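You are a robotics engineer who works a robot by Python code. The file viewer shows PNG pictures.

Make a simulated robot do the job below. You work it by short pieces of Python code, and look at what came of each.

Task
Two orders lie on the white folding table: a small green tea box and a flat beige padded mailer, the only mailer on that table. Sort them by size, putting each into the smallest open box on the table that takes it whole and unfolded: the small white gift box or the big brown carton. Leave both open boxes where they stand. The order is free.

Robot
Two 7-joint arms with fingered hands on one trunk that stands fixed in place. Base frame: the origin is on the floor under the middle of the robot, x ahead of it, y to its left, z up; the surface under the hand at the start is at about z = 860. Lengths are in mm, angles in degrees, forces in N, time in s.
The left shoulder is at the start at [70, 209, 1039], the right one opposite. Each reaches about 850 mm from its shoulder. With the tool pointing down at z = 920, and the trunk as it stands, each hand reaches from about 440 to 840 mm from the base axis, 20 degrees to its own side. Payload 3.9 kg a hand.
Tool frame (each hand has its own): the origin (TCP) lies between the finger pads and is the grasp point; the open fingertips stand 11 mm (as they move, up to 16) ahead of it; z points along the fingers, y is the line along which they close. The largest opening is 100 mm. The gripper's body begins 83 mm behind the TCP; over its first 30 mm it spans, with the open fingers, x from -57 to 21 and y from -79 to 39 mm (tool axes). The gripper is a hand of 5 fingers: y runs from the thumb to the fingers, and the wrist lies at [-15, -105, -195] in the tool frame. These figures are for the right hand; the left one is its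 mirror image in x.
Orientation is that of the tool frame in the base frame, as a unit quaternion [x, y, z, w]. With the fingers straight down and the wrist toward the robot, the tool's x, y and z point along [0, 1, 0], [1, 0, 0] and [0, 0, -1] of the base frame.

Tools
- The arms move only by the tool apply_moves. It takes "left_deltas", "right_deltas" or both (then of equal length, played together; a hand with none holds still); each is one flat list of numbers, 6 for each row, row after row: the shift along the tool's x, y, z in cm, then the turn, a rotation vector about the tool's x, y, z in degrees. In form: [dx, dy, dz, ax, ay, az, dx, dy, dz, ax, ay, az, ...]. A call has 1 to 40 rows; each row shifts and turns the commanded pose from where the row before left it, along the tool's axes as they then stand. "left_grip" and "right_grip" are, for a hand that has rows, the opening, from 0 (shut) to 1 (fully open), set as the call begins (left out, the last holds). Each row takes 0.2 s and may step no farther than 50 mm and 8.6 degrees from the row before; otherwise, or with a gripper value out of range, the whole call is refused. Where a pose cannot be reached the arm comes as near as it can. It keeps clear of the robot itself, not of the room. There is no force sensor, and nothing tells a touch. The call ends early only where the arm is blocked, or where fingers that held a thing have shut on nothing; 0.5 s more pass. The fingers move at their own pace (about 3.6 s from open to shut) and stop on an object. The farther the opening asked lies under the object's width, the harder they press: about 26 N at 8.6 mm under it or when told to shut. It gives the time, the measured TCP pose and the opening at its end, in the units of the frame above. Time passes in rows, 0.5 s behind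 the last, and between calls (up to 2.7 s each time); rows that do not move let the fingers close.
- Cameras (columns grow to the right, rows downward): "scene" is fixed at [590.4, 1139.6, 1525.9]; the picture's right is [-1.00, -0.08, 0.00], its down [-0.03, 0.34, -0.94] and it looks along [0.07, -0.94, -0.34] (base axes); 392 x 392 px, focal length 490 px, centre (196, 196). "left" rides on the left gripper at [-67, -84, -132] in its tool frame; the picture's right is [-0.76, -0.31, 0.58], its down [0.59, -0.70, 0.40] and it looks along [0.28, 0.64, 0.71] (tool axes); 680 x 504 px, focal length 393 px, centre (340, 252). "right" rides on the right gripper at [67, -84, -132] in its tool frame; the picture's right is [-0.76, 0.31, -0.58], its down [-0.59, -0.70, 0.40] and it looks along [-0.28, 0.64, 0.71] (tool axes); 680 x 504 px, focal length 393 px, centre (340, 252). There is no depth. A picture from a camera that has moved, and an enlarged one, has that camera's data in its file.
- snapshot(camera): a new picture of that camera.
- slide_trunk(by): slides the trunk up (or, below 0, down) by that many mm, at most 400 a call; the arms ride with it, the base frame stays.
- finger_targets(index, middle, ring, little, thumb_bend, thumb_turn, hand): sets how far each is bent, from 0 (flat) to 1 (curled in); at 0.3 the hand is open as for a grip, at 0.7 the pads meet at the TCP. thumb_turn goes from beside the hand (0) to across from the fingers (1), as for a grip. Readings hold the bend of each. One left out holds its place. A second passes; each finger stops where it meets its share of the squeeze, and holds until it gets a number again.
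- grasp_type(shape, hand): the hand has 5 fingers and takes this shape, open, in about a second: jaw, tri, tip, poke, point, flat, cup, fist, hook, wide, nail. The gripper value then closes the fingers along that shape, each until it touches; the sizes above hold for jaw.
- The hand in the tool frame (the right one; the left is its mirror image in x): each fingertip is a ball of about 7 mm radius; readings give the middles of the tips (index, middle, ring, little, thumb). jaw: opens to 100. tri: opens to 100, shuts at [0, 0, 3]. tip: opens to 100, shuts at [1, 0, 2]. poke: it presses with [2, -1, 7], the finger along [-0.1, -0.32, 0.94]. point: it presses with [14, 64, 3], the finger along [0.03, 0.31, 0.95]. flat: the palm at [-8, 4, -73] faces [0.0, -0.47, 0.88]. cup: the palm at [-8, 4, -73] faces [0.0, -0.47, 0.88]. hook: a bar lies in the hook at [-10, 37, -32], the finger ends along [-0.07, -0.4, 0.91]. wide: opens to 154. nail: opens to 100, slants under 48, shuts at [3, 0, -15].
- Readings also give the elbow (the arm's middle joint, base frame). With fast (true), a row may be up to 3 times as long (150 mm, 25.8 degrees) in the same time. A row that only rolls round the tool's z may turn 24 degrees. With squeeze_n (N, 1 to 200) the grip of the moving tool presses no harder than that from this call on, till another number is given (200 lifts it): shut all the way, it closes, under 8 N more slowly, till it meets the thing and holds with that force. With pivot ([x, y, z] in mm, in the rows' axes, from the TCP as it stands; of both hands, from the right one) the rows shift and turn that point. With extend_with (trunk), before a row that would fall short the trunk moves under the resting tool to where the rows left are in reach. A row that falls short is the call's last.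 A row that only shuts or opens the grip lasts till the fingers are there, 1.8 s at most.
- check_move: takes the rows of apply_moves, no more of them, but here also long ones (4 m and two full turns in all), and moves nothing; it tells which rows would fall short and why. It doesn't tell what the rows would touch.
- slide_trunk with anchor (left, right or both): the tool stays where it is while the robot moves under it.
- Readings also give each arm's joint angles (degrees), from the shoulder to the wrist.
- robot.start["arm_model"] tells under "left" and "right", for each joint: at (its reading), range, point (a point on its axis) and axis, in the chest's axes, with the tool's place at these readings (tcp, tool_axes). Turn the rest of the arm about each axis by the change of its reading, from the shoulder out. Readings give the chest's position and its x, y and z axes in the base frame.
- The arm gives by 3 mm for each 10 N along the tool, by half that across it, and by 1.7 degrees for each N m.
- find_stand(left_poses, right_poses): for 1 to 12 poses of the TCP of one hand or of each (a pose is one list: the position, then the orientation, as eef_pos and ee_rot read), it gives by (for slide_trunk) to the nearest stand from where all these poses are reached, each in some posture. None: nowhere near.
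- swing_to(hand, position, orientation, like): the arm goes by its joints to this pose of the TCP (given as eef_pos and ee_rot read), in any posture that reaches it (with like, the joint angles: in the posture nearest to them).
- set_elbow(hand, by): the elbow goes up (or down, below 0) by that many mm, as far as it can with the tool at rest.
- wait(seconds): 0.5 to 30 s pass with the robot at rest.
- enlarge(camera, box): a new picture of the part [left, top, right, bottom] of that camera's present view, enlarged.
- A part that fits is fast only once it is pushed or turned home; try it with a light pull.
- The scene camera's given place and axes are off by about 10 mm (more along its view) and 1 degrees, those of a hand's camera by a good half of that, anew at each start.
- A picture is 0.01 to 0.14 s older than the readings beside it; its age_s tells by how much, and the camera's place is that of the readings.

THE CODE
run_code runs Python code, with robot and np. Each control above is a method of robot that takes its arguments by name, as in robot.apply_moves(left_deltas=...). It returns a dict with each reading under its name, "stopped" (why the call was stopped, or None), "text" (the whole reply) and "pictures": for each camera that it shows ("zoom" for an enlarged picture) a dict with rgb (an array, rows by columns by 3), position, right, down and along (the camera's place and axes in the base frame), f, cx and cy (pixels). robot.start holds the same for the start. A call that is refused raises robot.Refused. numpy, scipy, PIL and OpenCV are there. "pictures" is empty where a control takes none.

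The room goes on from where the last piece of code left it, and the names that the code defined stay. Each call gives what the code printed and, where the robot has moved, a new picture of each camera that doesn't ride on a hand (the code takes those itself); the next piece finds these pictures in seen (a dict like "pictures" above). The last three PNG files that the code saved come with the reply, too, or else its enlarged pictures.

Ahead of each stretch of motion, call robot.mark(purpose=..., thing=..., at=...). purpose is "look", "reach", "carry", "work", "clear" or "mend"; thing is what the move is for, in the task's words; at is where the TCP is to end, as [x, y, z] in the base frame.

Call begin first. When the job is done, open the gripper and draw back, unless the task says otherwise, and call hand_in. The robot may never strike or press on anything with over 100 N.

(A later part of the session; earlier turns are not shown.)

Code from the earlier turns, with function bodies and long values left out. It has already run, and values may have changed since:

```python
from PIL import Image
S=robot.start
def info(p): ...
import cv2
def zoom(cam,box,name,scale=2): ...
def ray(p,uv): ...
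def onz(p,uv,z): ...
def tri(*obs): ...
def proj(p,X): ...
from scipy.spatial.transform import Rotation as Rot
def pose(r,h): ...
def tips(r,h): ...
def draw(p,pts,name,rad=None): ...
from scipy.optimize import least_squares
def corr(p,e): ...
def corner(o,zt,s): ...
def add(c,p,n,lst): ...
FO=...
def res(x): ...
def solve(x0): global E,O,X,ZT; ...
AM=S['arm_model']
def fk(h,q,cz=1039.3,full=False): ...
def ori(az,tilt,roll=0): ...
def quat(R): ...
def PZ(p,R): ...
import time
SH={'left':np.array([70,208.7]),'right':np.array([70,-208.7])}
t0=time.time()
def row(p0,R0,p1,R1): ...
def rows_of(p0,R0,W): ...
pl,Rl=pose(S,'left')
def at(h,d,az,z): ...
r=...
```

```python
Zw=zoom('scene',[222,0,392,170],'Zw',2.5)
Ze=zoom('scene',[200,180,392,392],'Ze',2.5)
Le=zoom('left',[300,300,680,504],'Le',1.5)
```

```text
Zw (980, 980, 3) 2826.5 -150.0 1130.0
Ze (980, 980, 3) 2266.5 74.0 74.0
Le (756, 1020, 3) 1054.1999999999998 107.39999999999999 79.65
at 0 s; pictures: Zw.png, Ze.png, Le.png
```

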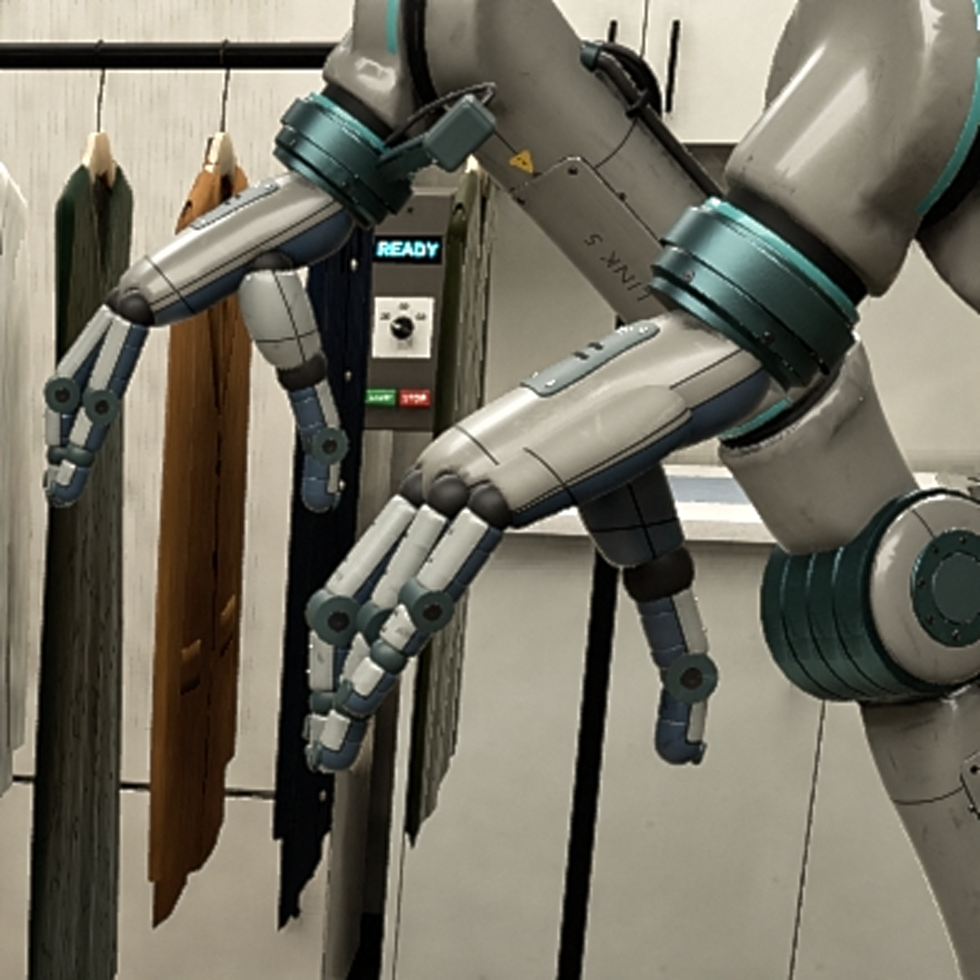

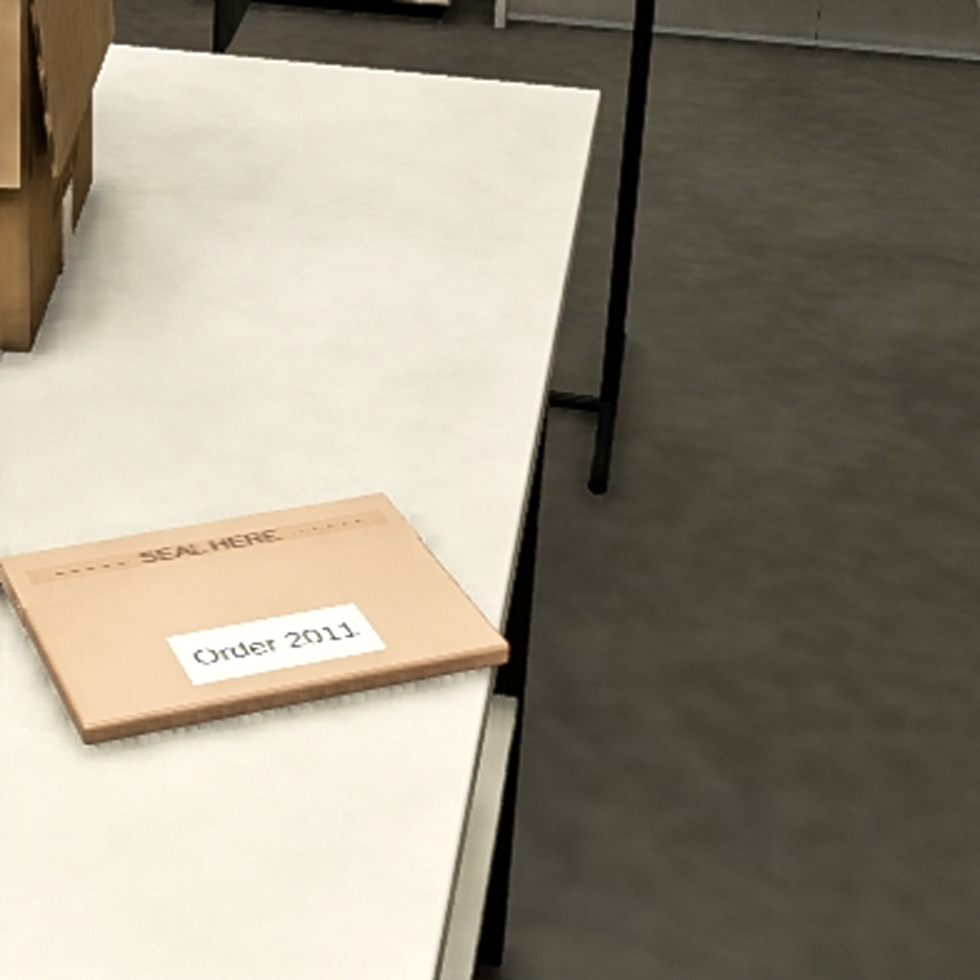

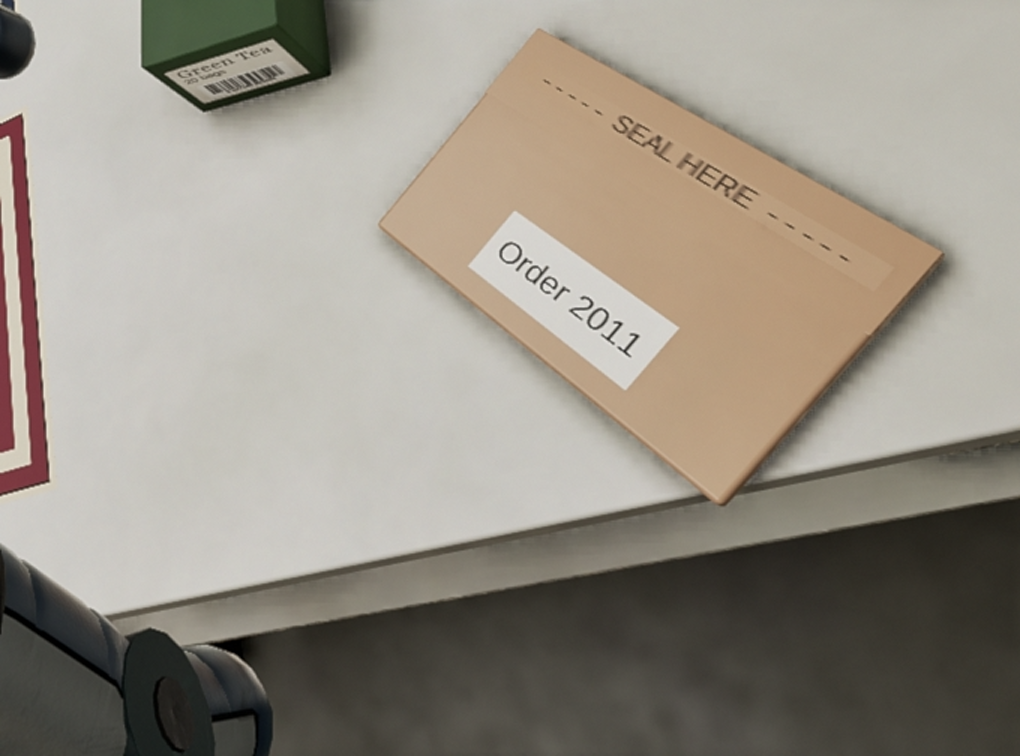

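```python
from scipy.interpolate import PchipInterpolator
def path(p0,R0,W,vs=42,vr=7.5,ease=0.5,n=None):
    P=np.array([p0]+[w[0] for w in W],float);Rs=[R0]+[w[1] for w in W]
    Q=[Rot.from_matrix(R).as_quat() for R in Rs]
    for i in range(1,len(Q)):
        if Q[i]@Q[i-1]<0:Q[i]=-Q[i]
    seg=[max(np.linalg.norm(P[i+1]-P[i])/vs,np.degrees(Rot.from_matrix(Rs[i].T@Rs[i+1]).magnitude())/vr,1e-3) for i in range(len(W))]
    s=np.r_[0,np.cumsum(seg)];f=PchipInterpolator(s,np.c_[P,Q])
    ss=np.linspace(0,s[-1],600);Y=f(ss);rr=Rot.from_quat(Y[:,3:])
    dl=np.maximum(np.linalg.norm(np.diff(Y[:,:3],axis=0),axis=1)/vs,np.degrees((rr[:-1].inv()*rr[1:]).magnitude())/vr)
    l=np.r_[0,np.cumsum(dl)]
    if n is None: n=max(2,int(np.ceil(l[-1]+2*ease+0.4)))
    w=np.ones(n);w[0]=w[-1]=1-ease
    if n>5:w[1]=w[-2]=0.8
    t=np.cumsum(w)/w.sum()*l[-1]
    Y=f(np.interp(t,l,ss))
    return [(y[:3],Rot.from_quat(y[3:]).as_matrix()) for y in Y]
def uv(az): a=np.radians(az);return np.array([np.cos(a),np.sin(a),0]),np.array([-np.sin(a),np.cos(a),0])
Zv=np.array([0,0,1.])
def wrist(h,p,R): return np.array(p)+R@np.array([15 if h=='left' else -15,-105.2,-195])
def ext(h,p,R,cz=1039.3): return np.linalg.norm(wrist(h,p,R)-np.array([*SH[h],cz]))
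def chk(h,W,r=None):
    p,R=pose(r or ST,h)
    return robot.check_move(**{h+'_deltas':rows_of(p,R,W)})['text'].split('\n')[0]
ST=S
ut,vt=uv(O['tea'][2]);ct=np.array([*O['tea'][:2],ZT+O['tea'][5]])
ug,vg=uv(O['gift'][2]);cg=np.array([*O['gift'][:2],ZT+O['gift'][5]])
for t in[10,12,14,16]:
    Rg=ori(-20,t);pg=ct-11*vt-Zv*(9+41.5*np.tan(np.radians(t)))-2*ut
    print(t,pg,ext('left',pg,Rg),chk('left',[(pg-70*Rg[:,2],Rg),(pg,Rg)]))
for t in[32,35,38,41]:
    Rp=ori(-21,t);th=cg-60*ug-11*vg+Zv*12;pp=th-Rp@np.array([0,-42.5,4])
    print(t,pp,ext('left',pp,Rp))
um,vm=uv(O['mail'][2]);cm=np.array([*O['mail'][:2],ZT])
for az in[21,40,55]:
  for t in[60,75,90]:
    Rm=ori(az,t);pm=cm-(100+82)*um+Zv*5.5
    W=[([450,-100,1100],ori(az/2,t/2)),(pm-70*uv(az)[0],Rm),(pm,Rm),(pm+[40,-40,150],Rm),([600,-150,1080],ori(0,70)),([800,-260,1050],ori(-5,50)),([840,-270,900],ori(-5,25))]
    print(az,t,wrist('right',pm,Rm),chk('right',W))
```

```text
10 [811.84 273.35 924.29] 633.201869571336 left hand would fall short: row 1, 2 (row 1: the arm is stretched; short by 8.0 mm and 0.0 degrees; no clear posture reaches the last pose from here; it does with the tool turned by [12.0, -27.0, 4.0] degrees about the base axes; with extend_with the robot looks for a place from which the rows are in reach)
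12 [811.84 273.35 922.79] 627.5658118823492 every row is in reach
14 [811.84 273.35 921.26] 622.1330480302905 every row is in reach
16 [811.84 273.35 919.71] 616.9174621527576 every row is in reach
32 [876.49  13.61 994.5 ] 645.2322479158926
35 [875.18  14.11 996.24] 637.7113897210829
38 [873.79  14.64 997.91] 630.7075249463813
41 [872.32  15.21 999.49] 624.2575590696462
21 60 [208.45  -4.7  872.38] right hand would fall short: row 2, 3, 4, 5 (row 2: joint 4 at its end (1 is at the shoulder); short by 284.0 mm and 30.0 degrees; another posture of the arm reaches the last pose; with extend_with the robot looks for a place from which the rows are in reach)
21 75 [213.95  -2.59 814.84] right hand would fall short: row 1, 2, 3, 4, 5 (row 1: joint 4 at its end (1 is at the shoulder); short by 7.0 mm and 1.0 degrees; another posture of the arm reaches the last pose; with extend_with the robot looks for a place from which the rows are in reach)
21 90 [233.17   4.79 760.78] right hand would fall short: row 1, 2, 3, 4, 5 (row 1: joint 4 at its end (1 is at the shoulder); short by 25.0 mm and 4.0 degrees; another posture of the arm reaches the last pose; with extend_with the robot looks for a place from which the rows are in reach)
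40 60 [249.82 -65.18 872.38] right hand would fall short: row 2, 3, 4, 5 (row 2: joint 4 at its end (1 is at the shoulder); short by 268.0 mm and 33.0 degrees; another posture of the arm reaches the last pose; with extend_with the robot looks for a place from which the rows are in reach)
40 75 [254.33 -61.39 814.84] right hand would fall short: row 1, 2, 3, 4, 5 (row 1: joint 4 at its end (1 is at the shoulder); short by 4.0 mm and 1.0 degrees; another posture of the arm reaches the last pose; with extend_with the robot looks for a place from which the rows are in reach)
40 90 [270.1  -48.16 760.78] right hand would fall short: row 1, 2, 3, 4, 5 (row 1: joint 4 at its end (1 is at the shoulder); short by 23.0 mm and 4.0 degrees; another posture of the arm reaches the last pose; with extend_with the robot looks for a place from which the rows are in reach)
55 60 [ 295.09 -101.35  872.38] right hand would fall short: row 2, 3, 4, 5, 6 (row 2: joint 4 at its end (1 is at the shoulder); short by 249.0 mm and 36.0 degrees; another posture of the arm reaches the last pose; with extend_with the robot looks for a place from which the rows are in reach)
55 75 [298.47 -96.53 814.84] right hand would fall short: row 2, 3, 4, 5, 6 (row 2: joint 4 at its end (1 is at the shoulder); short by 276.0 mm and 46.0 degrees; another posture of the arm reaches the last pose; with extend_with the robot looks for a place from which the rows are in reach)
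55 90 [310.28 -79.66 760.78] right hand would fall short: row 1, 2, 3, 4, 5, 6 (row 1: joint 4 at its end (1 is at the shoulder); short by 16.0 mm and 3.0 degrees; another posture of the arm reaches the last pose; with extend_with the robot looks for a place from which the rows are in reach)
at 0 s; pictures: scene
```

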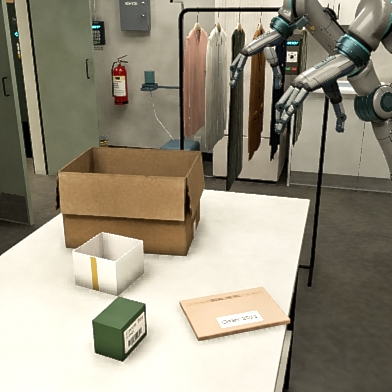

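```python
def RZ(a):return Rot.from_euler('z',a,degrees=True).as_matrix()
def RY(a):return Rot.from_euler('y',a,degrees=True).as_matrix()
def RX(a):return Rot.from_euler('x',a,degrees=True).as_matrix()
def ori2(az,t,rho): return RZ(az)@RY(-t)@RX(rho)@ori(0,0)
for rho in[0,10,15,20]:
  for v0 in[-8,-16]:
    t=13;Rg=ori2(-20,t,rho);pg=ct+v0*vt-Zv*(9+41.5*np.tan(np.radians(t)))-2*ut
    o=[]
    for tp in[35,37,39,41]:
        Rp=ori2(-19,tp,rho);th=cg-62*ug+(v0-2)*vg+Zv*12;pp=th-Rp@np.array([0,-42.5,4]);o.append(round(ext('left',pp,Rp),1))
    print(rho,v0,round(ext('left',pg,Rg)),o)
for az in[21,40]:
  for t in[65,80]:
    Rm=ori(az,t);pm=cm-(100+82)*um+Zv*5.5
    W=[([540,50,1050],ori(az/2,t/3)),([380,90,930],ori(az,t*.7)),(pm-70*uv(az)[0],Rm),(pm,Rm),(pm+[100,0,150],Rm),([600,-150,1080],ori(0,70)),([800,-260,1050],ori(-5,50)),([840,-270,900],ori(-5,25))]
    print(az,t,[round(ext('right',*w)) for w in W],chk('right',W))
    print(robot.find_stand(right_poses=[PZ(pm,Rm),PZ(pm-70*uv(az)[0],Rm)])['text'])
```

```text
0 -8 626 [np.float64(634.4), np.float64(629.7), np.float64(625.2), np.float64(620.9)]
0 -16 622 [np.float64(633.0), np.float64(628.2), np.float64(623.7), np.float64(619.4)]
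10 -8 609 [np.float64(630.4), np.float64(625.6), np.float64(621.0), np.float64(616.8)]
10 -16 605 [np.float64(629.4), np.float64(624.6), np.float64(620.0), np.float64(615.8)]
15 -8 601 [np.float64(630.2), np.float64(625.5), np.float64(621.0), np.float64(616.8)]
15 -16 598 [np.float64(629.4), np.float64(624.7), np.float64(620.2), np.float64(616.0)]
20 -8 594 [np.float64(631.2), np.float64(626.7), np.float64(622.4), np.float64(618.3)]
20 -16 591 [np.float64(630.7), np.float64(626.1), np.float64(621.8), np.float64(617.7)]
21 65 [403, 244, 269, 309, 316, 314, 518, 595] right hand would fall short: row 2, 3, 4 (row 2: joint 4 at its end (1 is at the shoulder); short by 30.0 mm and 4.0 degrees; another posture of the arm reaches the last pose; with extend_with the robot looks for a place from which the rows are in reach)
by: 100.0
21 80 [387, 249, 315, 353, 337, 314, 518, 595] right hand would fall short: row 2, 3, 4, 5 (row 2: joint 4, 7 at its end (1 is at the shoulder); short by 40.0 mm and 6.0 degrees; another posture of the arm reaches the last pose; with extend_with the robot looks for a place from which the rows are in reach)
by: 0.0
40 65 [397, 222, 246, 296, 317, 314, 518, 595] right hand would fall short: row 2, 3, 4, 5, 6 (row 2: joint 4 at its end (1 is at the shoulder); short by 60.0 mm and 9.0 degrees; another posture of the arm reaches the last pose; with extend_with the robot looks for a place from which the rows are in reach)
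by: 100.0
40 80 [381, 227, 297, 342, 338, 314, 518, 595] right hand would fall short: row 2, 3, 4, 5, 6 (row 2: joint 4 at its end (1 is at the shoulder); short by 77.0 mm and 13.0 degrees; another posture of the arm reaches the last pose; with extend_with the robot looks for a place from which the rows are in reach)
by: 0.0
at 0 s; pictures: scene
```

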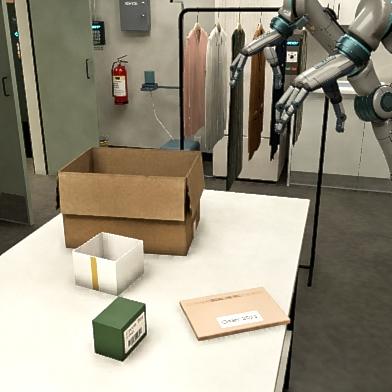

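```python
CMD={h:pose(S,h) for h in('left','right')}
def go(left=None,right=None,**kw):
    global ST
    a={}
    for h,W in(('left',left),('right',right)):
        if W is not None: a[h+'_deltas']=rows_of(*CMD[h],W)
    c=robot.check_move(**a)['text']
    if not c.startswith('every row'): print('NOT MOVED',c);raise RuntimeError('check')
    ST=robot.apply_moves(**a,**kw)
    for h,W in(('left',left),('right',right)):
        if W is not None:
            p,R=pose(ST,h);CMD[h]=(np.array(W[-1][0],float),W[-1][1])
            print(h,'pos',p,'err',p-W[-1][0],np.degrees(Rot.from_matrix(R@W[-1][1].T).as_rotvec()),'w',ST[h+'_width'],'q',ST[h+'_joint angles'],'elbow',ST[h+'_elbow'])
    print('t',ST['time'],'stopped',ST['stopped'],'chest',ST['chest position'])
    return ST
def snap(cam,name,scale=1.5):
    p=dict(robot.snapshot(camera=cam)['pictures'][cam])
    p['rgb']=cv2.resize(p['rgb'],None,fx=scale,fy=scale,interpolation=cv2.INTER_CUBIC)
    p['f']*=scale;p['cx']*=scale;p['cy']*=scale
    Image.fromarray(p['rgb']).save(name+'.png');return p
Rg=ori2(-20,12,10);pg=ct-10*vt-Zv*(9+41.5*np.tan(np.radians(12)))-1*ut
pre=pg+Zv*60
W=path(*CMD['left'],[(pre+[-60,-5,60],Rg),(pre,Rg)])
print(len(W),[round(ext('left',*w)) for w in W],chk('left',W+[(pg,Rg)]))
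robot.mark(purpose='reach',thing='green tea box',at=[float(v) for v in pg])
go(left=W,left_grip=1.0)
S1=ST
L1=snap('left','L1')
Z1=zoom('scene',[45,200,215,370],'Z1',2.5)
```

```text
14 [543, 534, 525, 519, 516, 517, 522, 530, 541, 555, 573, 592, 609, 620] every row is in reach
left pos [813.5 273.  983.3] err [ 0.38 -0.95  0.51] [-0.32  0.01 -0.15] w 99.9 q [103.7, 24.2, 78.9, 28.8, -58.3, -57.0, -4.8] elbow [338.0, 301.0, 1098.4]
t 3.3 stopped None chest [0.7, -0.8, 1039.2]
Z1 (980, 980, 3) 2826.5 870.5 -23.0
at 3 s; pictures: scene, L1.png, Z1.png
```

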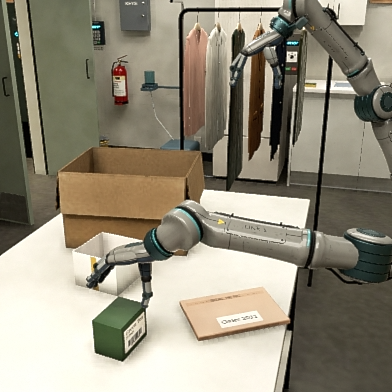

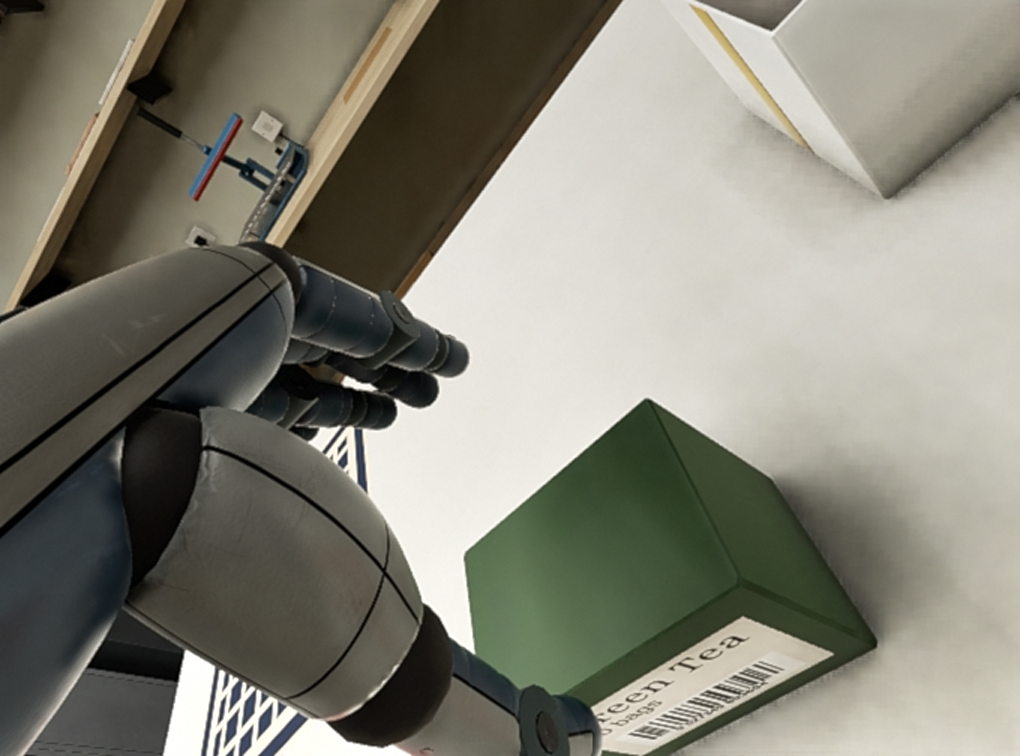

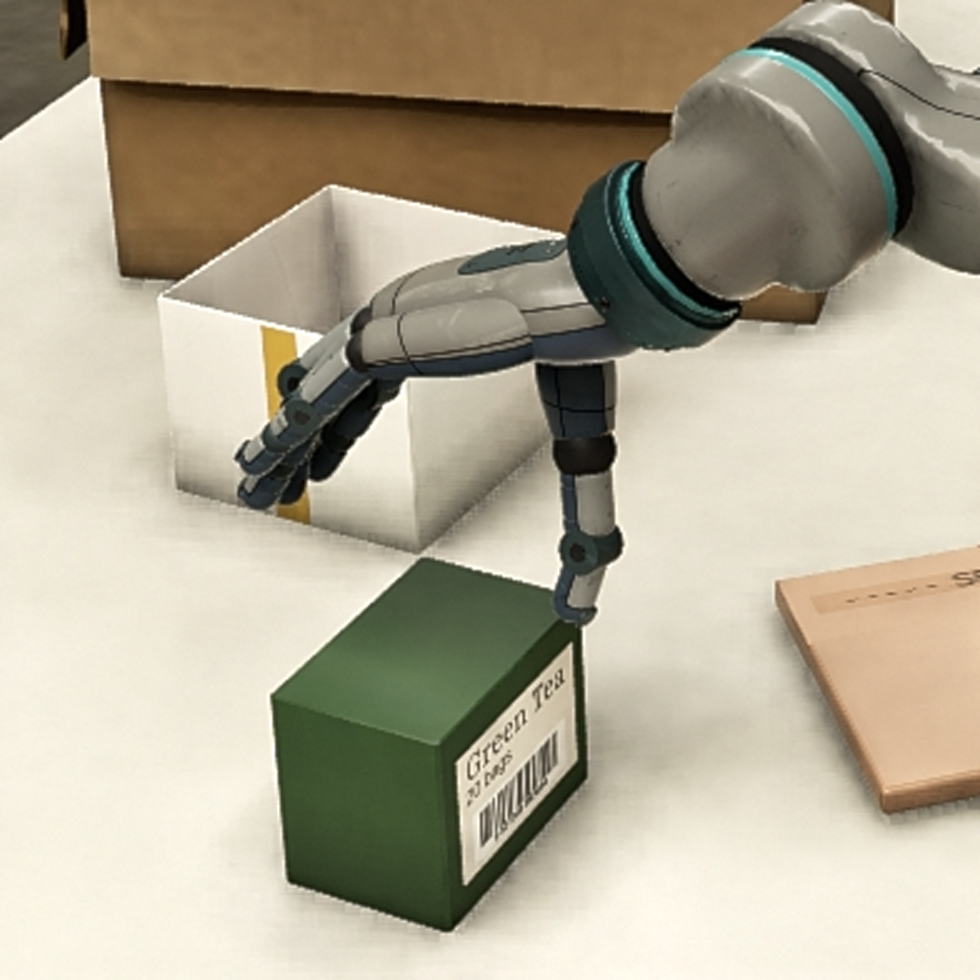

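```python
new=[((1,1,1),(463,554)),((1,-1,1),(648,397)),((-1,-1,1),(740,578)),((-1,-1,0),(879,645)),((1,-1,0),(772,478))]
for s,u in new: print(proj(corr(L1,E[1]),corner(O['tea'],ZT,s)),u)
print(proj(corr(Z1,E[0]),tips(S1,'left')))
add(1,L1,'tea',new)
add(1,L1,'gift',[((-1,1,1),(773,35)),((-1,1,0),(886,199))])
FO+=[(0,Z1,tips(S1,'left')[4],(575,603)),(0,Z1,tips(S1,'left')[2],(259,490)),(0,Z1,tips(S1,'left')[3],(256,455))]
solve(X)
```

```text
[459.3 552.3] (463, 554)
[639.23 396.69] (648, 397)
[729.56 578.58] (740, 578)
[870.12 642.52] (879, 645)
[764.49 477.73] (772, 478)
[[321.33 462.96]
 [291.45 484.81]
 [263.01 488.4 ]
 [261.29 456.39]
 [577.61 601.17]]
[[-6.21  1.17  0.39 -0.7   0.46  0.14]
 [ 4.02 -4.52  3.76 -0.35  0.28  0.16]
 [-4.77  3.85 11.53 -0.3  -0.1  -0.6 ]] 860.5822100058015 0.7774907380924367
mail [578.7  154.3   21.37 218.76 148.1   11.2 ] [0.76 0.77 0.14 0.52 0.53 0.77]
tea [816.16 281.81 -20.11  67.82  99.    79.94] [0.73 0.67 0.17 0.32 0.41 0.38]
gift [903.53  14.09 -20.9  129.29 129.77  96.05] [0.9  0.68 0.17 0.55 0.37 0.41]
cart [ 886.4  -278.08   -4.19  364.27  277.92  240.94] [1.56 1.41 0.25 2.24 1.92 1.22]
rms 0.6903391944814745 3.829438115811521
at 3 s; pictures: none, as the robot has not moved
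```

```python
ut,vt=uv(O['tea'][2]);ct=np.array([*O['tea'][:2],ZT+O['tea'][5]])
ug,vg=uv(O['gift'][2]);cg=np.array([*O['gift'][:2],ZT+O['gift'][5]])
Rg=ori2(-20,11,10);pg=ct-8*vt-Zv*15-1*ut
print(ext('left',pg,Rg))
robot.mark(purpose='reach',thing='green tea box',at=[float(v) for v in pg])
go(left=path(*CMD['left'],[(pg,Rg)],vs=22))
go(left=[(pg,Rg)],left_grip=0.0,squeeze_n=12)
S2=ST
print(ST['left_bend'],ST['left_fingertips'])
L2=snap('left','L2')
Z2=zoom('scene',[60,250,190,380],'Z2',2)
```

```text
614.2570657261508
left pos [815.  274.3 924.5] err [ 2.53 -0.34 -1.02] [ 0.09  0.18 -0.07] w 99.9 q [100.1, 26.6, 75.3, 33.7, -59.8, -50.4, -4.4] elbow [338.8, 310.3, 1076.5]
t 4.8 stopped None chest [0.9, -1.0, 1039.2]
left pos [813.6 273.5 925.5] err [ 1.13 -1.14 -0.02] [-0.19  0.13  0.15] w 68.2 q [100.1, 26.5, 75.4, 33.6, -59.7, -50.6, -4.4] elbow [338.8, 310.3, 1076.5]
t 6.9 stopped None chest [0.7, -0.8, 1039.2]
[0.41, 0.44, 0.43, 0.49, 0.42, 0.99] [[-5.7, 42.9, 3.2], [11.1, 39.4, 4.1], [27.8, 41.5, 0.1], [42.4, 36.2, -14.4], [0.5, -42.3, 2.9]]
Z2 (784, 784, 3) 2957.0 820.2 -325.6
at 7 s; pictures: scene, L2.png, Z2.png
```

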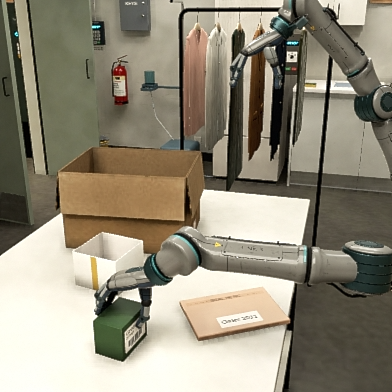

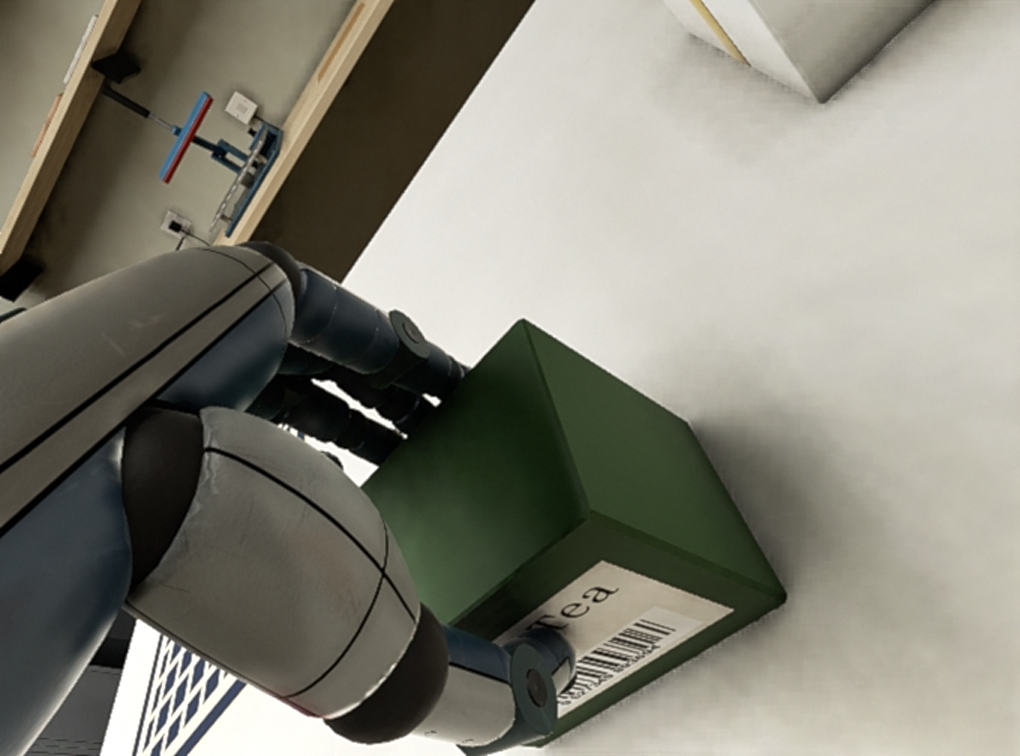

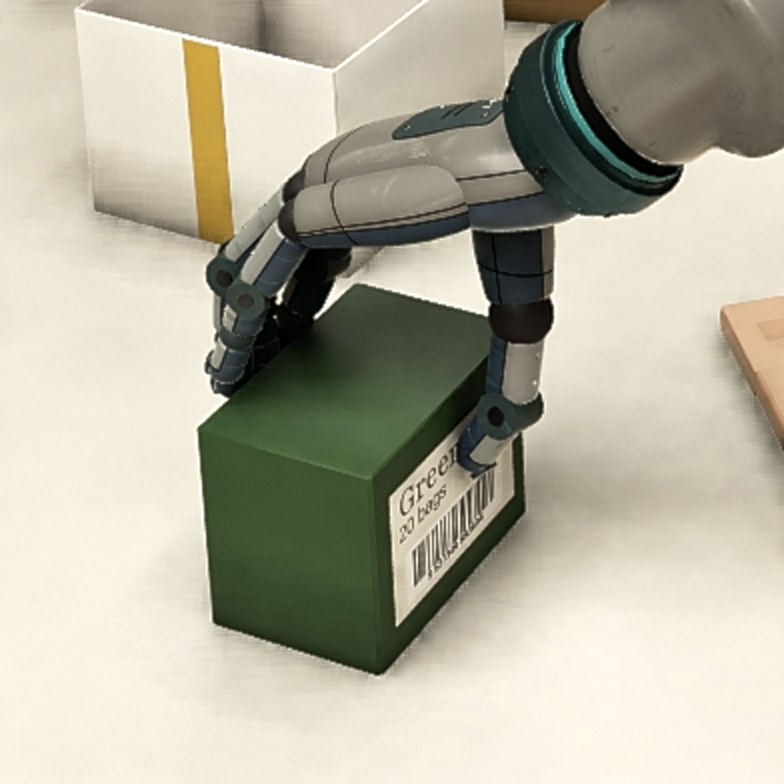

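```python
import itertools
p2,R2=pose(S2,'left')
SG=list(itertools.product((1,-1),(1,-1),(0,1)))
TB=np.array([R2.T@(corner(O['tea'],ZT,s)-p2) for s in SG])
def ing(P): P=np.atleast_2d(P)-cg;return np.c_[P@ug,P@vg,P[:,2]]
Rp=ori2(-20,37.5,10);th=cg-63*ug-10*vg+Zv*12;pp=th-Rp@np.array([0.5,-42.3,3])
hov=pp+Zv*52-ug*13
print(ext('left',pp,Rp),ext('left',hov,Rp));print(ing(pp+TB@Rp.T))
W=path(*CMD['left'],[(pg+[-2,-2,40],Rg),(np.array([825,190,1045]),ori2(-20,24,10)),(hov+[-8,50,6],ori2(-20,35,10)),(hov,Rp)],vs=34,vr=6)
for p,R in W:
    g=ing(p+TB@R.T);print(p,round(ext('left',p,R)),g[:,1].min().round(),g[:,2].min().round())
print(chk('left',W+[(pp,Rp)]))
robot.mark(purpose='carry',thing='green tea box',at=[float(v) for v in pp])
go(left=W)
S3=ST
print(ST['left_bend'],ST['left_fingertips'])
L3=snap('left','L3');R3=zoom('right',[60,40,320,235],'R3',1.5)
Z3=zoom('scene',[50,180,180,310],'Z3',2.5)
```

```text
622.6902317874715 616.1027837723522
[[ 26.99  48.69  -2.76]
 [ -8.74  47.81  68.75]
 [ 28.31 -50.3   -3.31]
 [ -7.42 -51.18  68.19]
 [-33.67  48.05 -33.08]
 [-69.4   47.17  38.43]
 [-32.35 -50.94 -33.63]
 [-68.08 -51.82  37.87]]
[811.29 274.31 941.31] 615 169.0 -80.0
[810.47 272.53 966.55] 617 167.0 -55.0
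[812.38 259.92 995.18] 616 156.0 -28.0
[ 816.07  238.73 1018.32] 611 137.0 -6.0
[ 820.68  213.17 1036.32] 605 115.0 10.0
[ 826.22  183.76 1046.03] 600 90.0 18.0
[ 832.8   153.06 1050.07] 598 63.0 21.0
[ 839.73  122.29 1052.77] 599 37.0 23.0
[ 846.39   91.38 1054.32] 602 11.0 24.0
[ 852.22   60.27 1054.34] 607 -16.0 24.0
[ 856.22   35.46 1051.34] 612 -38.0 21.0
[ 858.51   20.02 1048.66] 616 -52.0 18.0
every row is in reach
left pos [ 858.6   18.4 1048.2] err [ 0.09 -1.62 -0.46] [-0.06  0.03  0.12] w 65.6 q [108.9, 2.5, 59.9, 33.4, -91.0, -24.7, 41.5] elbow [348.0, 198.8, 1115.6]
t 9.7 stopped None chest [0.9, -1.0, 1039.0]
[0.42, 0.45, 0.44, 0.5, 0.44, 0.99] [[-6.5, 42.3, 3.4], [11.1, 39.4, 4.1], [26.8, 39.8, -0.6], [42.4, 36.2, -14.4], [0.5, -42.3, 2.9]]
R3 (756, 1020, 3) 1522.65 1091.5500000000002 821.8499999999999
Z3 (980, 980, 3) 3696.25 1100.5 120.5
at 10 s; pictures: scene, L3.png, R3.png, Z3.png
```

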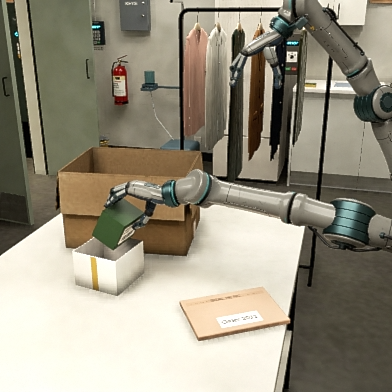

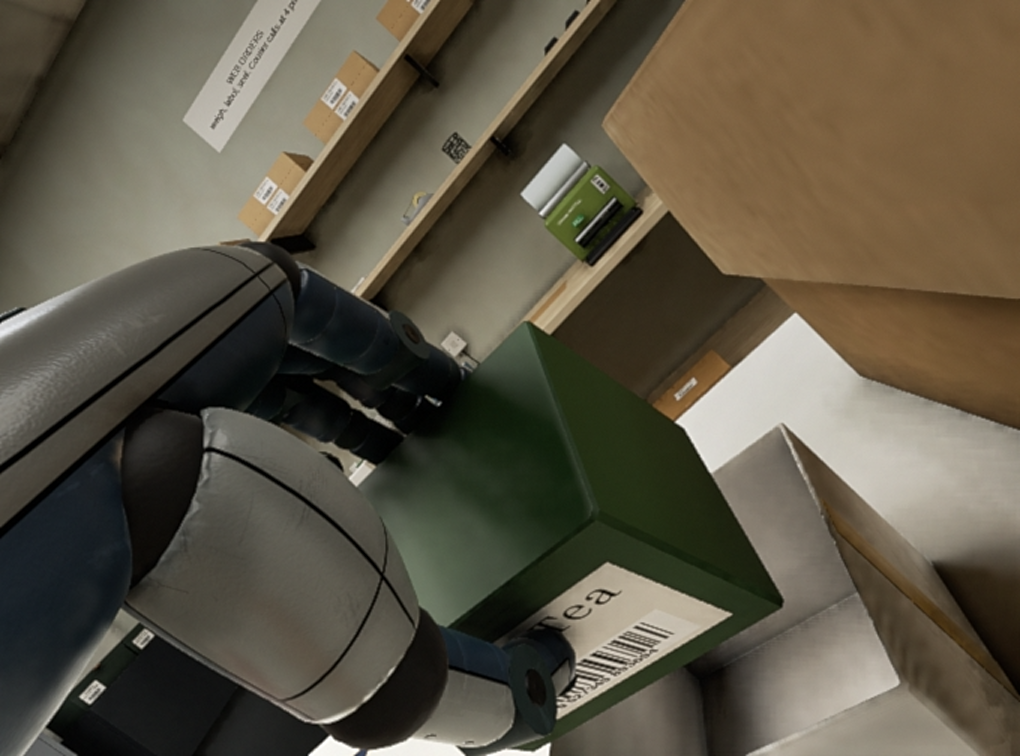

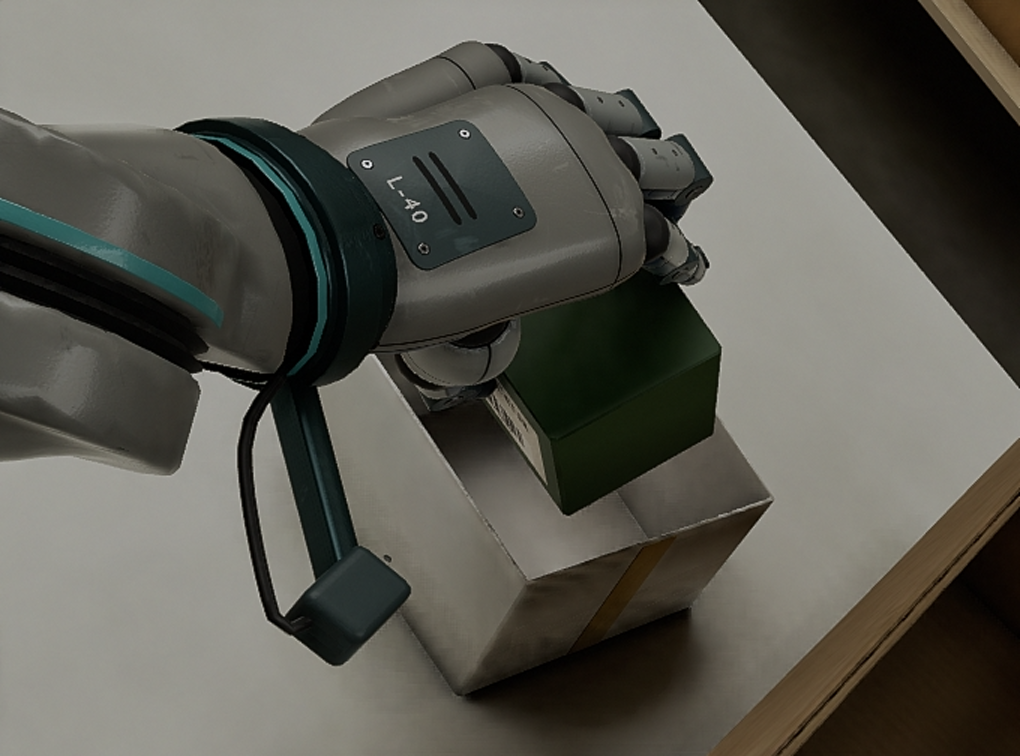

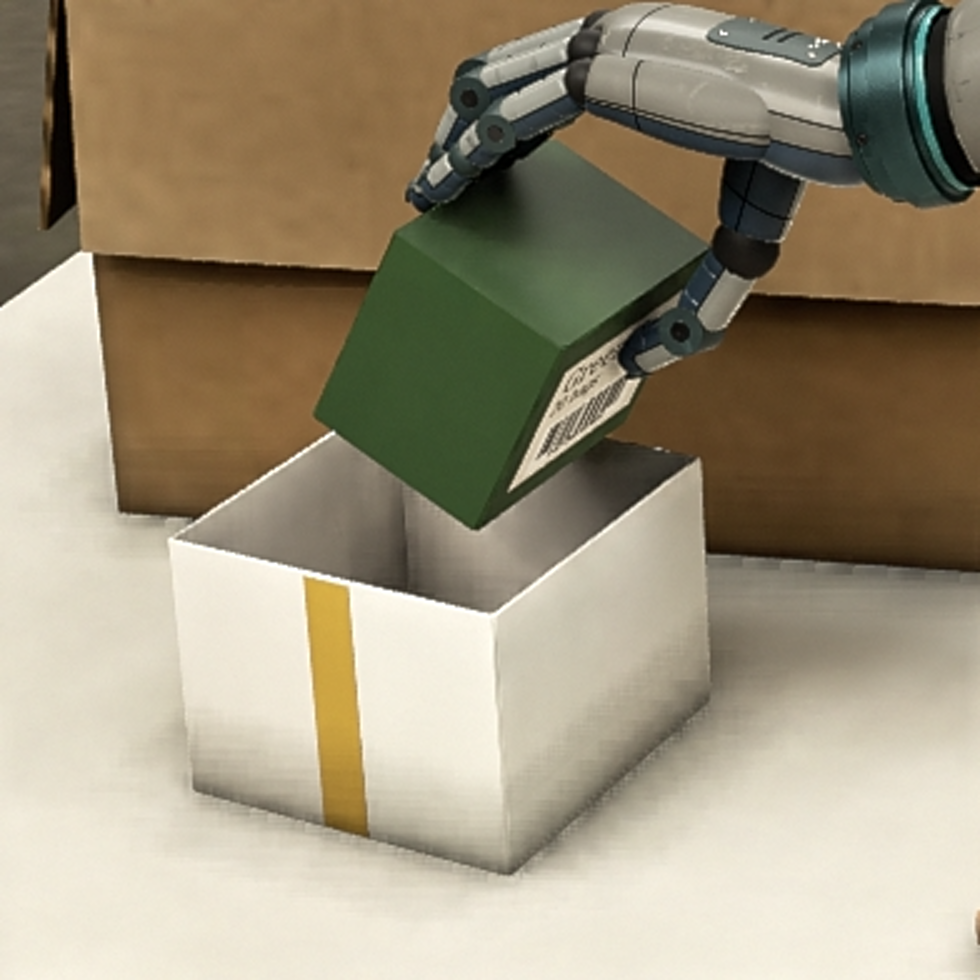

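```python
for s,u in [((1,-1,1),(782,423))]: print(proj(corr(L3,E[1]),corner(O['gift'],ZT,s)),u)
print(proj(corr(L3,E[1]),corner(O['gift'],ZT,(-1,-1,1))),(899,685))
add(1,L3,'gift',[((1,-1,1),(782,423)),((-1,-1,1),(900,686))]);add(1,L2,'gift',[((-1,1,0),(820,103))]);add(1,L3,'cart',[((1,1,0),(858,375))])
solve(X)
ug,vg=uv(O['gift'][2]);cg=np.array([*O['gift'][:2],ZT+O['gift'][5]])
p3,R3_=pose(S3,'left');B3=p3+TB@R3_.T;c3=B3.mean(0)
ob=[(0,Z3,(1,1,1),(395,232)),(0,Z3,(-1,1,1),(560,347)),(0,Z3,(-1,1,0),(475,531)),(0,Z3,(1,1,0),(313,416)),
(1,L3,(1,-1,1),(528,320)),(1,L3,(-1,-1,1),(597,517)),(1,L3,(-1,-1,0),(785,604)),(1,L3,(1,-1,0),(683,428)),
(2,R3,(1,-1,1),(722,347)),(2,R3,(-1,-1,1),(553,441)),(2,R3,(-1,-1,0),(565,516)),(2,R3,(1,-1,0),(714,434))]
def body(x): return c3+x[:3]+(B3-c3)@Rot.from_rotvec(np.radians(x[3:])).as_matrix().T
f=least_squares(lambda x:np.concatenate([(proj(corr(p,E[c]),body(x)[SG.index(s)])-u)/p['f']*1000 for c,p,s,u in ob]),np.zeros(6))
print(f.x,f.fun);print(ing(body(f.x)));print(ing(tips(S3,'left')))
TB2=(body(f.x)-p3)@R3_
```

```text
[783.09 419.1 ] (782, 423)
[909.83 677.02] (899, 685)
[[-4.71  0.73  2.83 -0.71  0.38  0.13]
 [ 5.02 -4.91  4.7  -0.39  0.2   0.1 ]
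 [-4.47  3.68 14.47 -0.22 -0.25 -0.62]] 861.9358440799383 0.779932403407602
mail [579.1  154.21  21.45 218.25 147.79  10.59] [0.75 0.74 0.13 0.53 0.55 0.77]
tea [815.68 281.17 -20.18  67.53  98.88  78.99] [0.69 0.63 0.19 0.34 0.49 0.38]
gift [903.06  15.05 -21.13 128.54 128.88  95.02] [0.89 0.66 0.13 0.54 0.34 0.44]
cart [ 887.57 -276.5    -4.25  365.65  275.91  239.23] [1.42 1.3  0.17 1.91 1.9  1.26]
rms 1.130848221304077 6.99085722829072
[ 0.88  2.44 -1.5   1.24 -1.28  1.32] [-0.96  0.47 -0.24  2.01 -1.73  2.06 -1.67  1.01 -2.14 -0.79  1.04 -1.07 -0.97  1.31  1.12 -0.03 -0.32  1.67 -1.62  0.49  0.43  0.55  0.52 -0.17]
[[ 14.12  50.82  48.94]
 [-22.47  46.97 119.91]
 [ 18.36 -48.03  45.76]
 [-18.23 -51.89 116.73]
 [-46.1   49.25  17.8 ]
 [-82.7   45.39  88.77]
 [-41.87 -49.61  14.62]
 [-78.46 -53.46  85.59]]
[[ -6.27 -17.89 113.45]
 [-10.4   -0.52 113.54]
 [-14.87  14.04 119.6 ]
 [-27.93  26.73 130.32]
 [-74.57 -12.63  63.29]]
at 10 s; pictures: none, as the robot has not moved
```

```python
Rp=ori2(-20.5,37,10);th=cg-62.5*ug-10*vg+Zv*12.5;pp=th-Rp@np.array([0.5,-42.3,3])
print(ext('left',pp,Rp));print(ing(pp+TB2@Rp.T))
robot.mark(purpose='carry',thing='green tea box',at=[float(v) for v in pp])
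go(left=path(*CMD['left'],[(pp,Rp)],vs=16))
S4=ST
print(ing(tips(S4,'left')))
L4=snap('left','L4');R4=zoom('right',[60,40,320,235],'R4',1.5)
Z4=zoom('scene',[65,200,165,300],'Z4',2.5)
```

```text
623.717845559864
[[ 26.68  52.49  -2.48]
 [ -9.33  48.95  68.8 ]
 [ 29.82 -46.4   -5.8 ]
 [ -6.2  -49.94  65.48]
 [-33.82  51.6  -33.09]
 [-69.84  48.06  38.19]
 [-30.69 -47.29 -36.42]
 [-66.7  -50.83  34.86]]
left pos [869.8  17.1 996.6] err [-1.03  1.03 -0.61] [-0.23  0.19  0.12] w 65.6 q [101.5, -1.7, 60.1, 24.3, -88.0, -20.4, 34.0] elbow [352.1, 175.5, 1080.4]
t 11.2 stopped None chest [0.7, -0.6, 1039.0]
[[  4.82 -15.3   61.49]
 [  0.85   2.1   61.56]
 [ -3.44  16.73  67.61]
 [-16.27  29.58  78.41]
 [-63.93  -9.64  12.02]]
R4 (756, 1020, 3) 1522.65 1091.5500000000002 821.8499999999999
Z4 (980, 980, 3) 4805.0 1283.75 -39.25
at 11 s; pictures: scene, L4.png, R4.png, Z4.png
```

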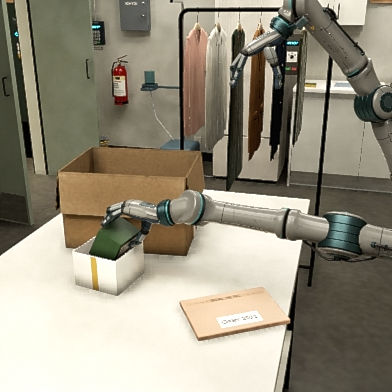

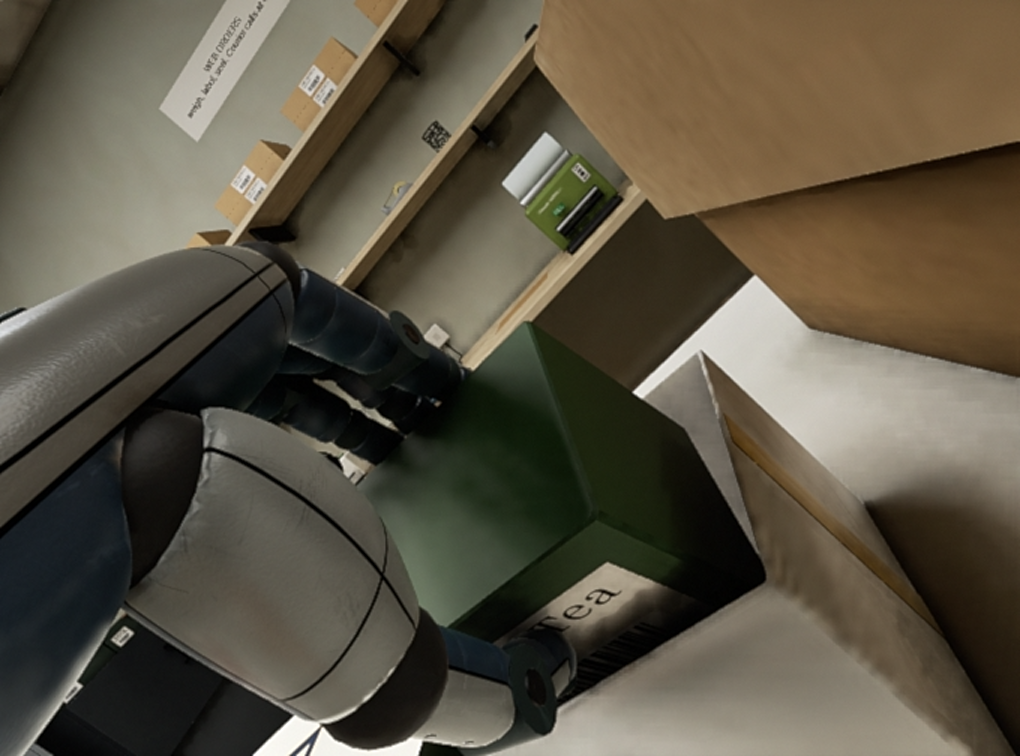

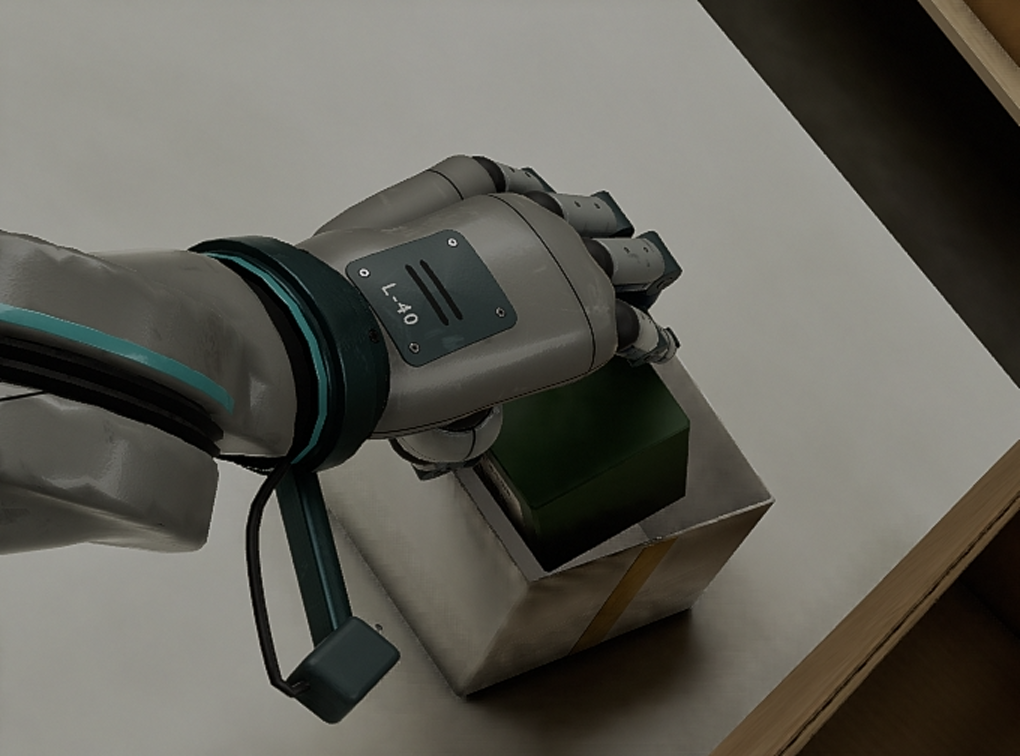

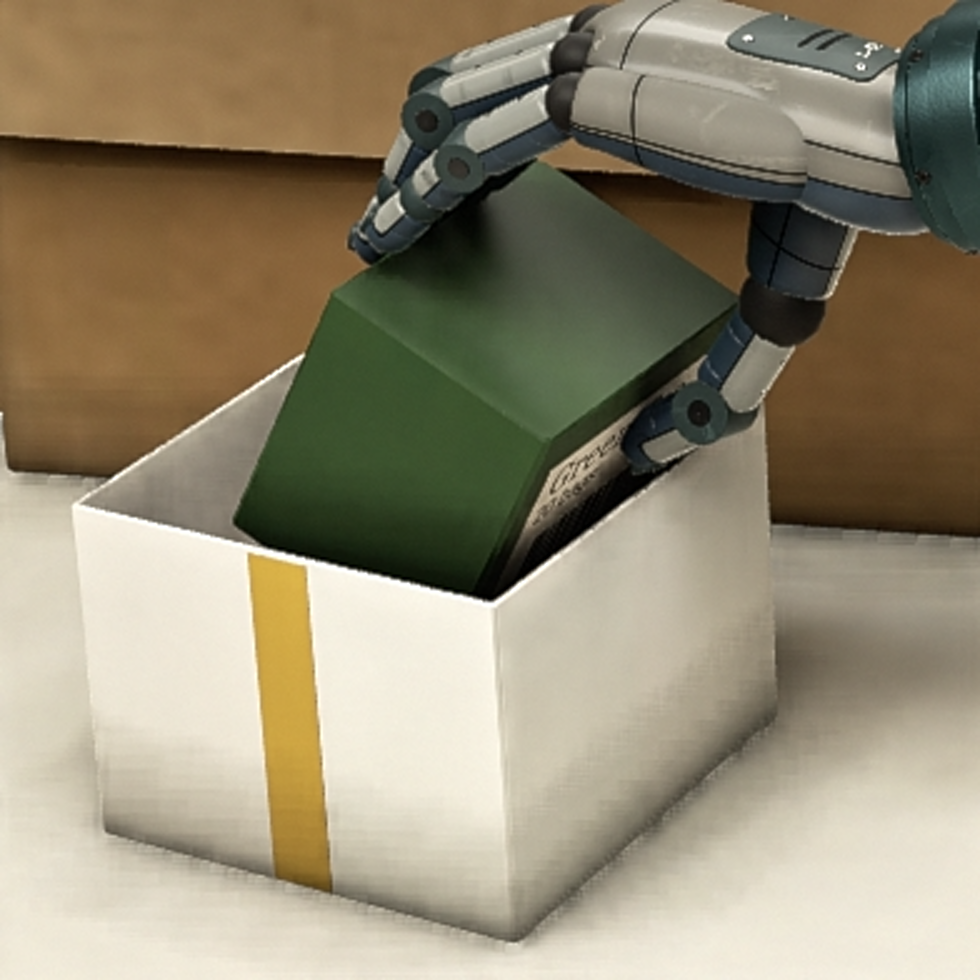

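```python
robot.mark(purpose='clear',thing='green tea box',at=[float(v) for v in pp])
ST=robot.finger_targets(index=0.3,middle=0.3,ring=0.3,little=0.3,hand='left')
print(ST['left_bend'],ST['left_fingertips'],ST['left_eef_pos'])
S5=ST
L5=snap('left','L5');R5=zoom('right',[60,40,320,235],'R5',1.5)
Z5=zoom('scene',[65,200,165,300],'Z5',2.5)
```

```text
[0.31, 0.32, 0.43, 0.34, 0.39, 0.99] [[-5.8, 54.4, 0.1], [10.7, 55.6, 4.0], [27.1, 39.5, 1.9], [42.6, 50.7, -19.4], [0.6, -44.6, 3.0]] [869.9, 17.2, 996.8]
R5 (756, 1020, 3) 1522.65 1091.5500000000002 821.8499999999999
Z5 (980, 980, 3) 4805.0 1283.75 -39.25
at 12 s; pictures: scene, L5.png, R5.png, Z5.png
```

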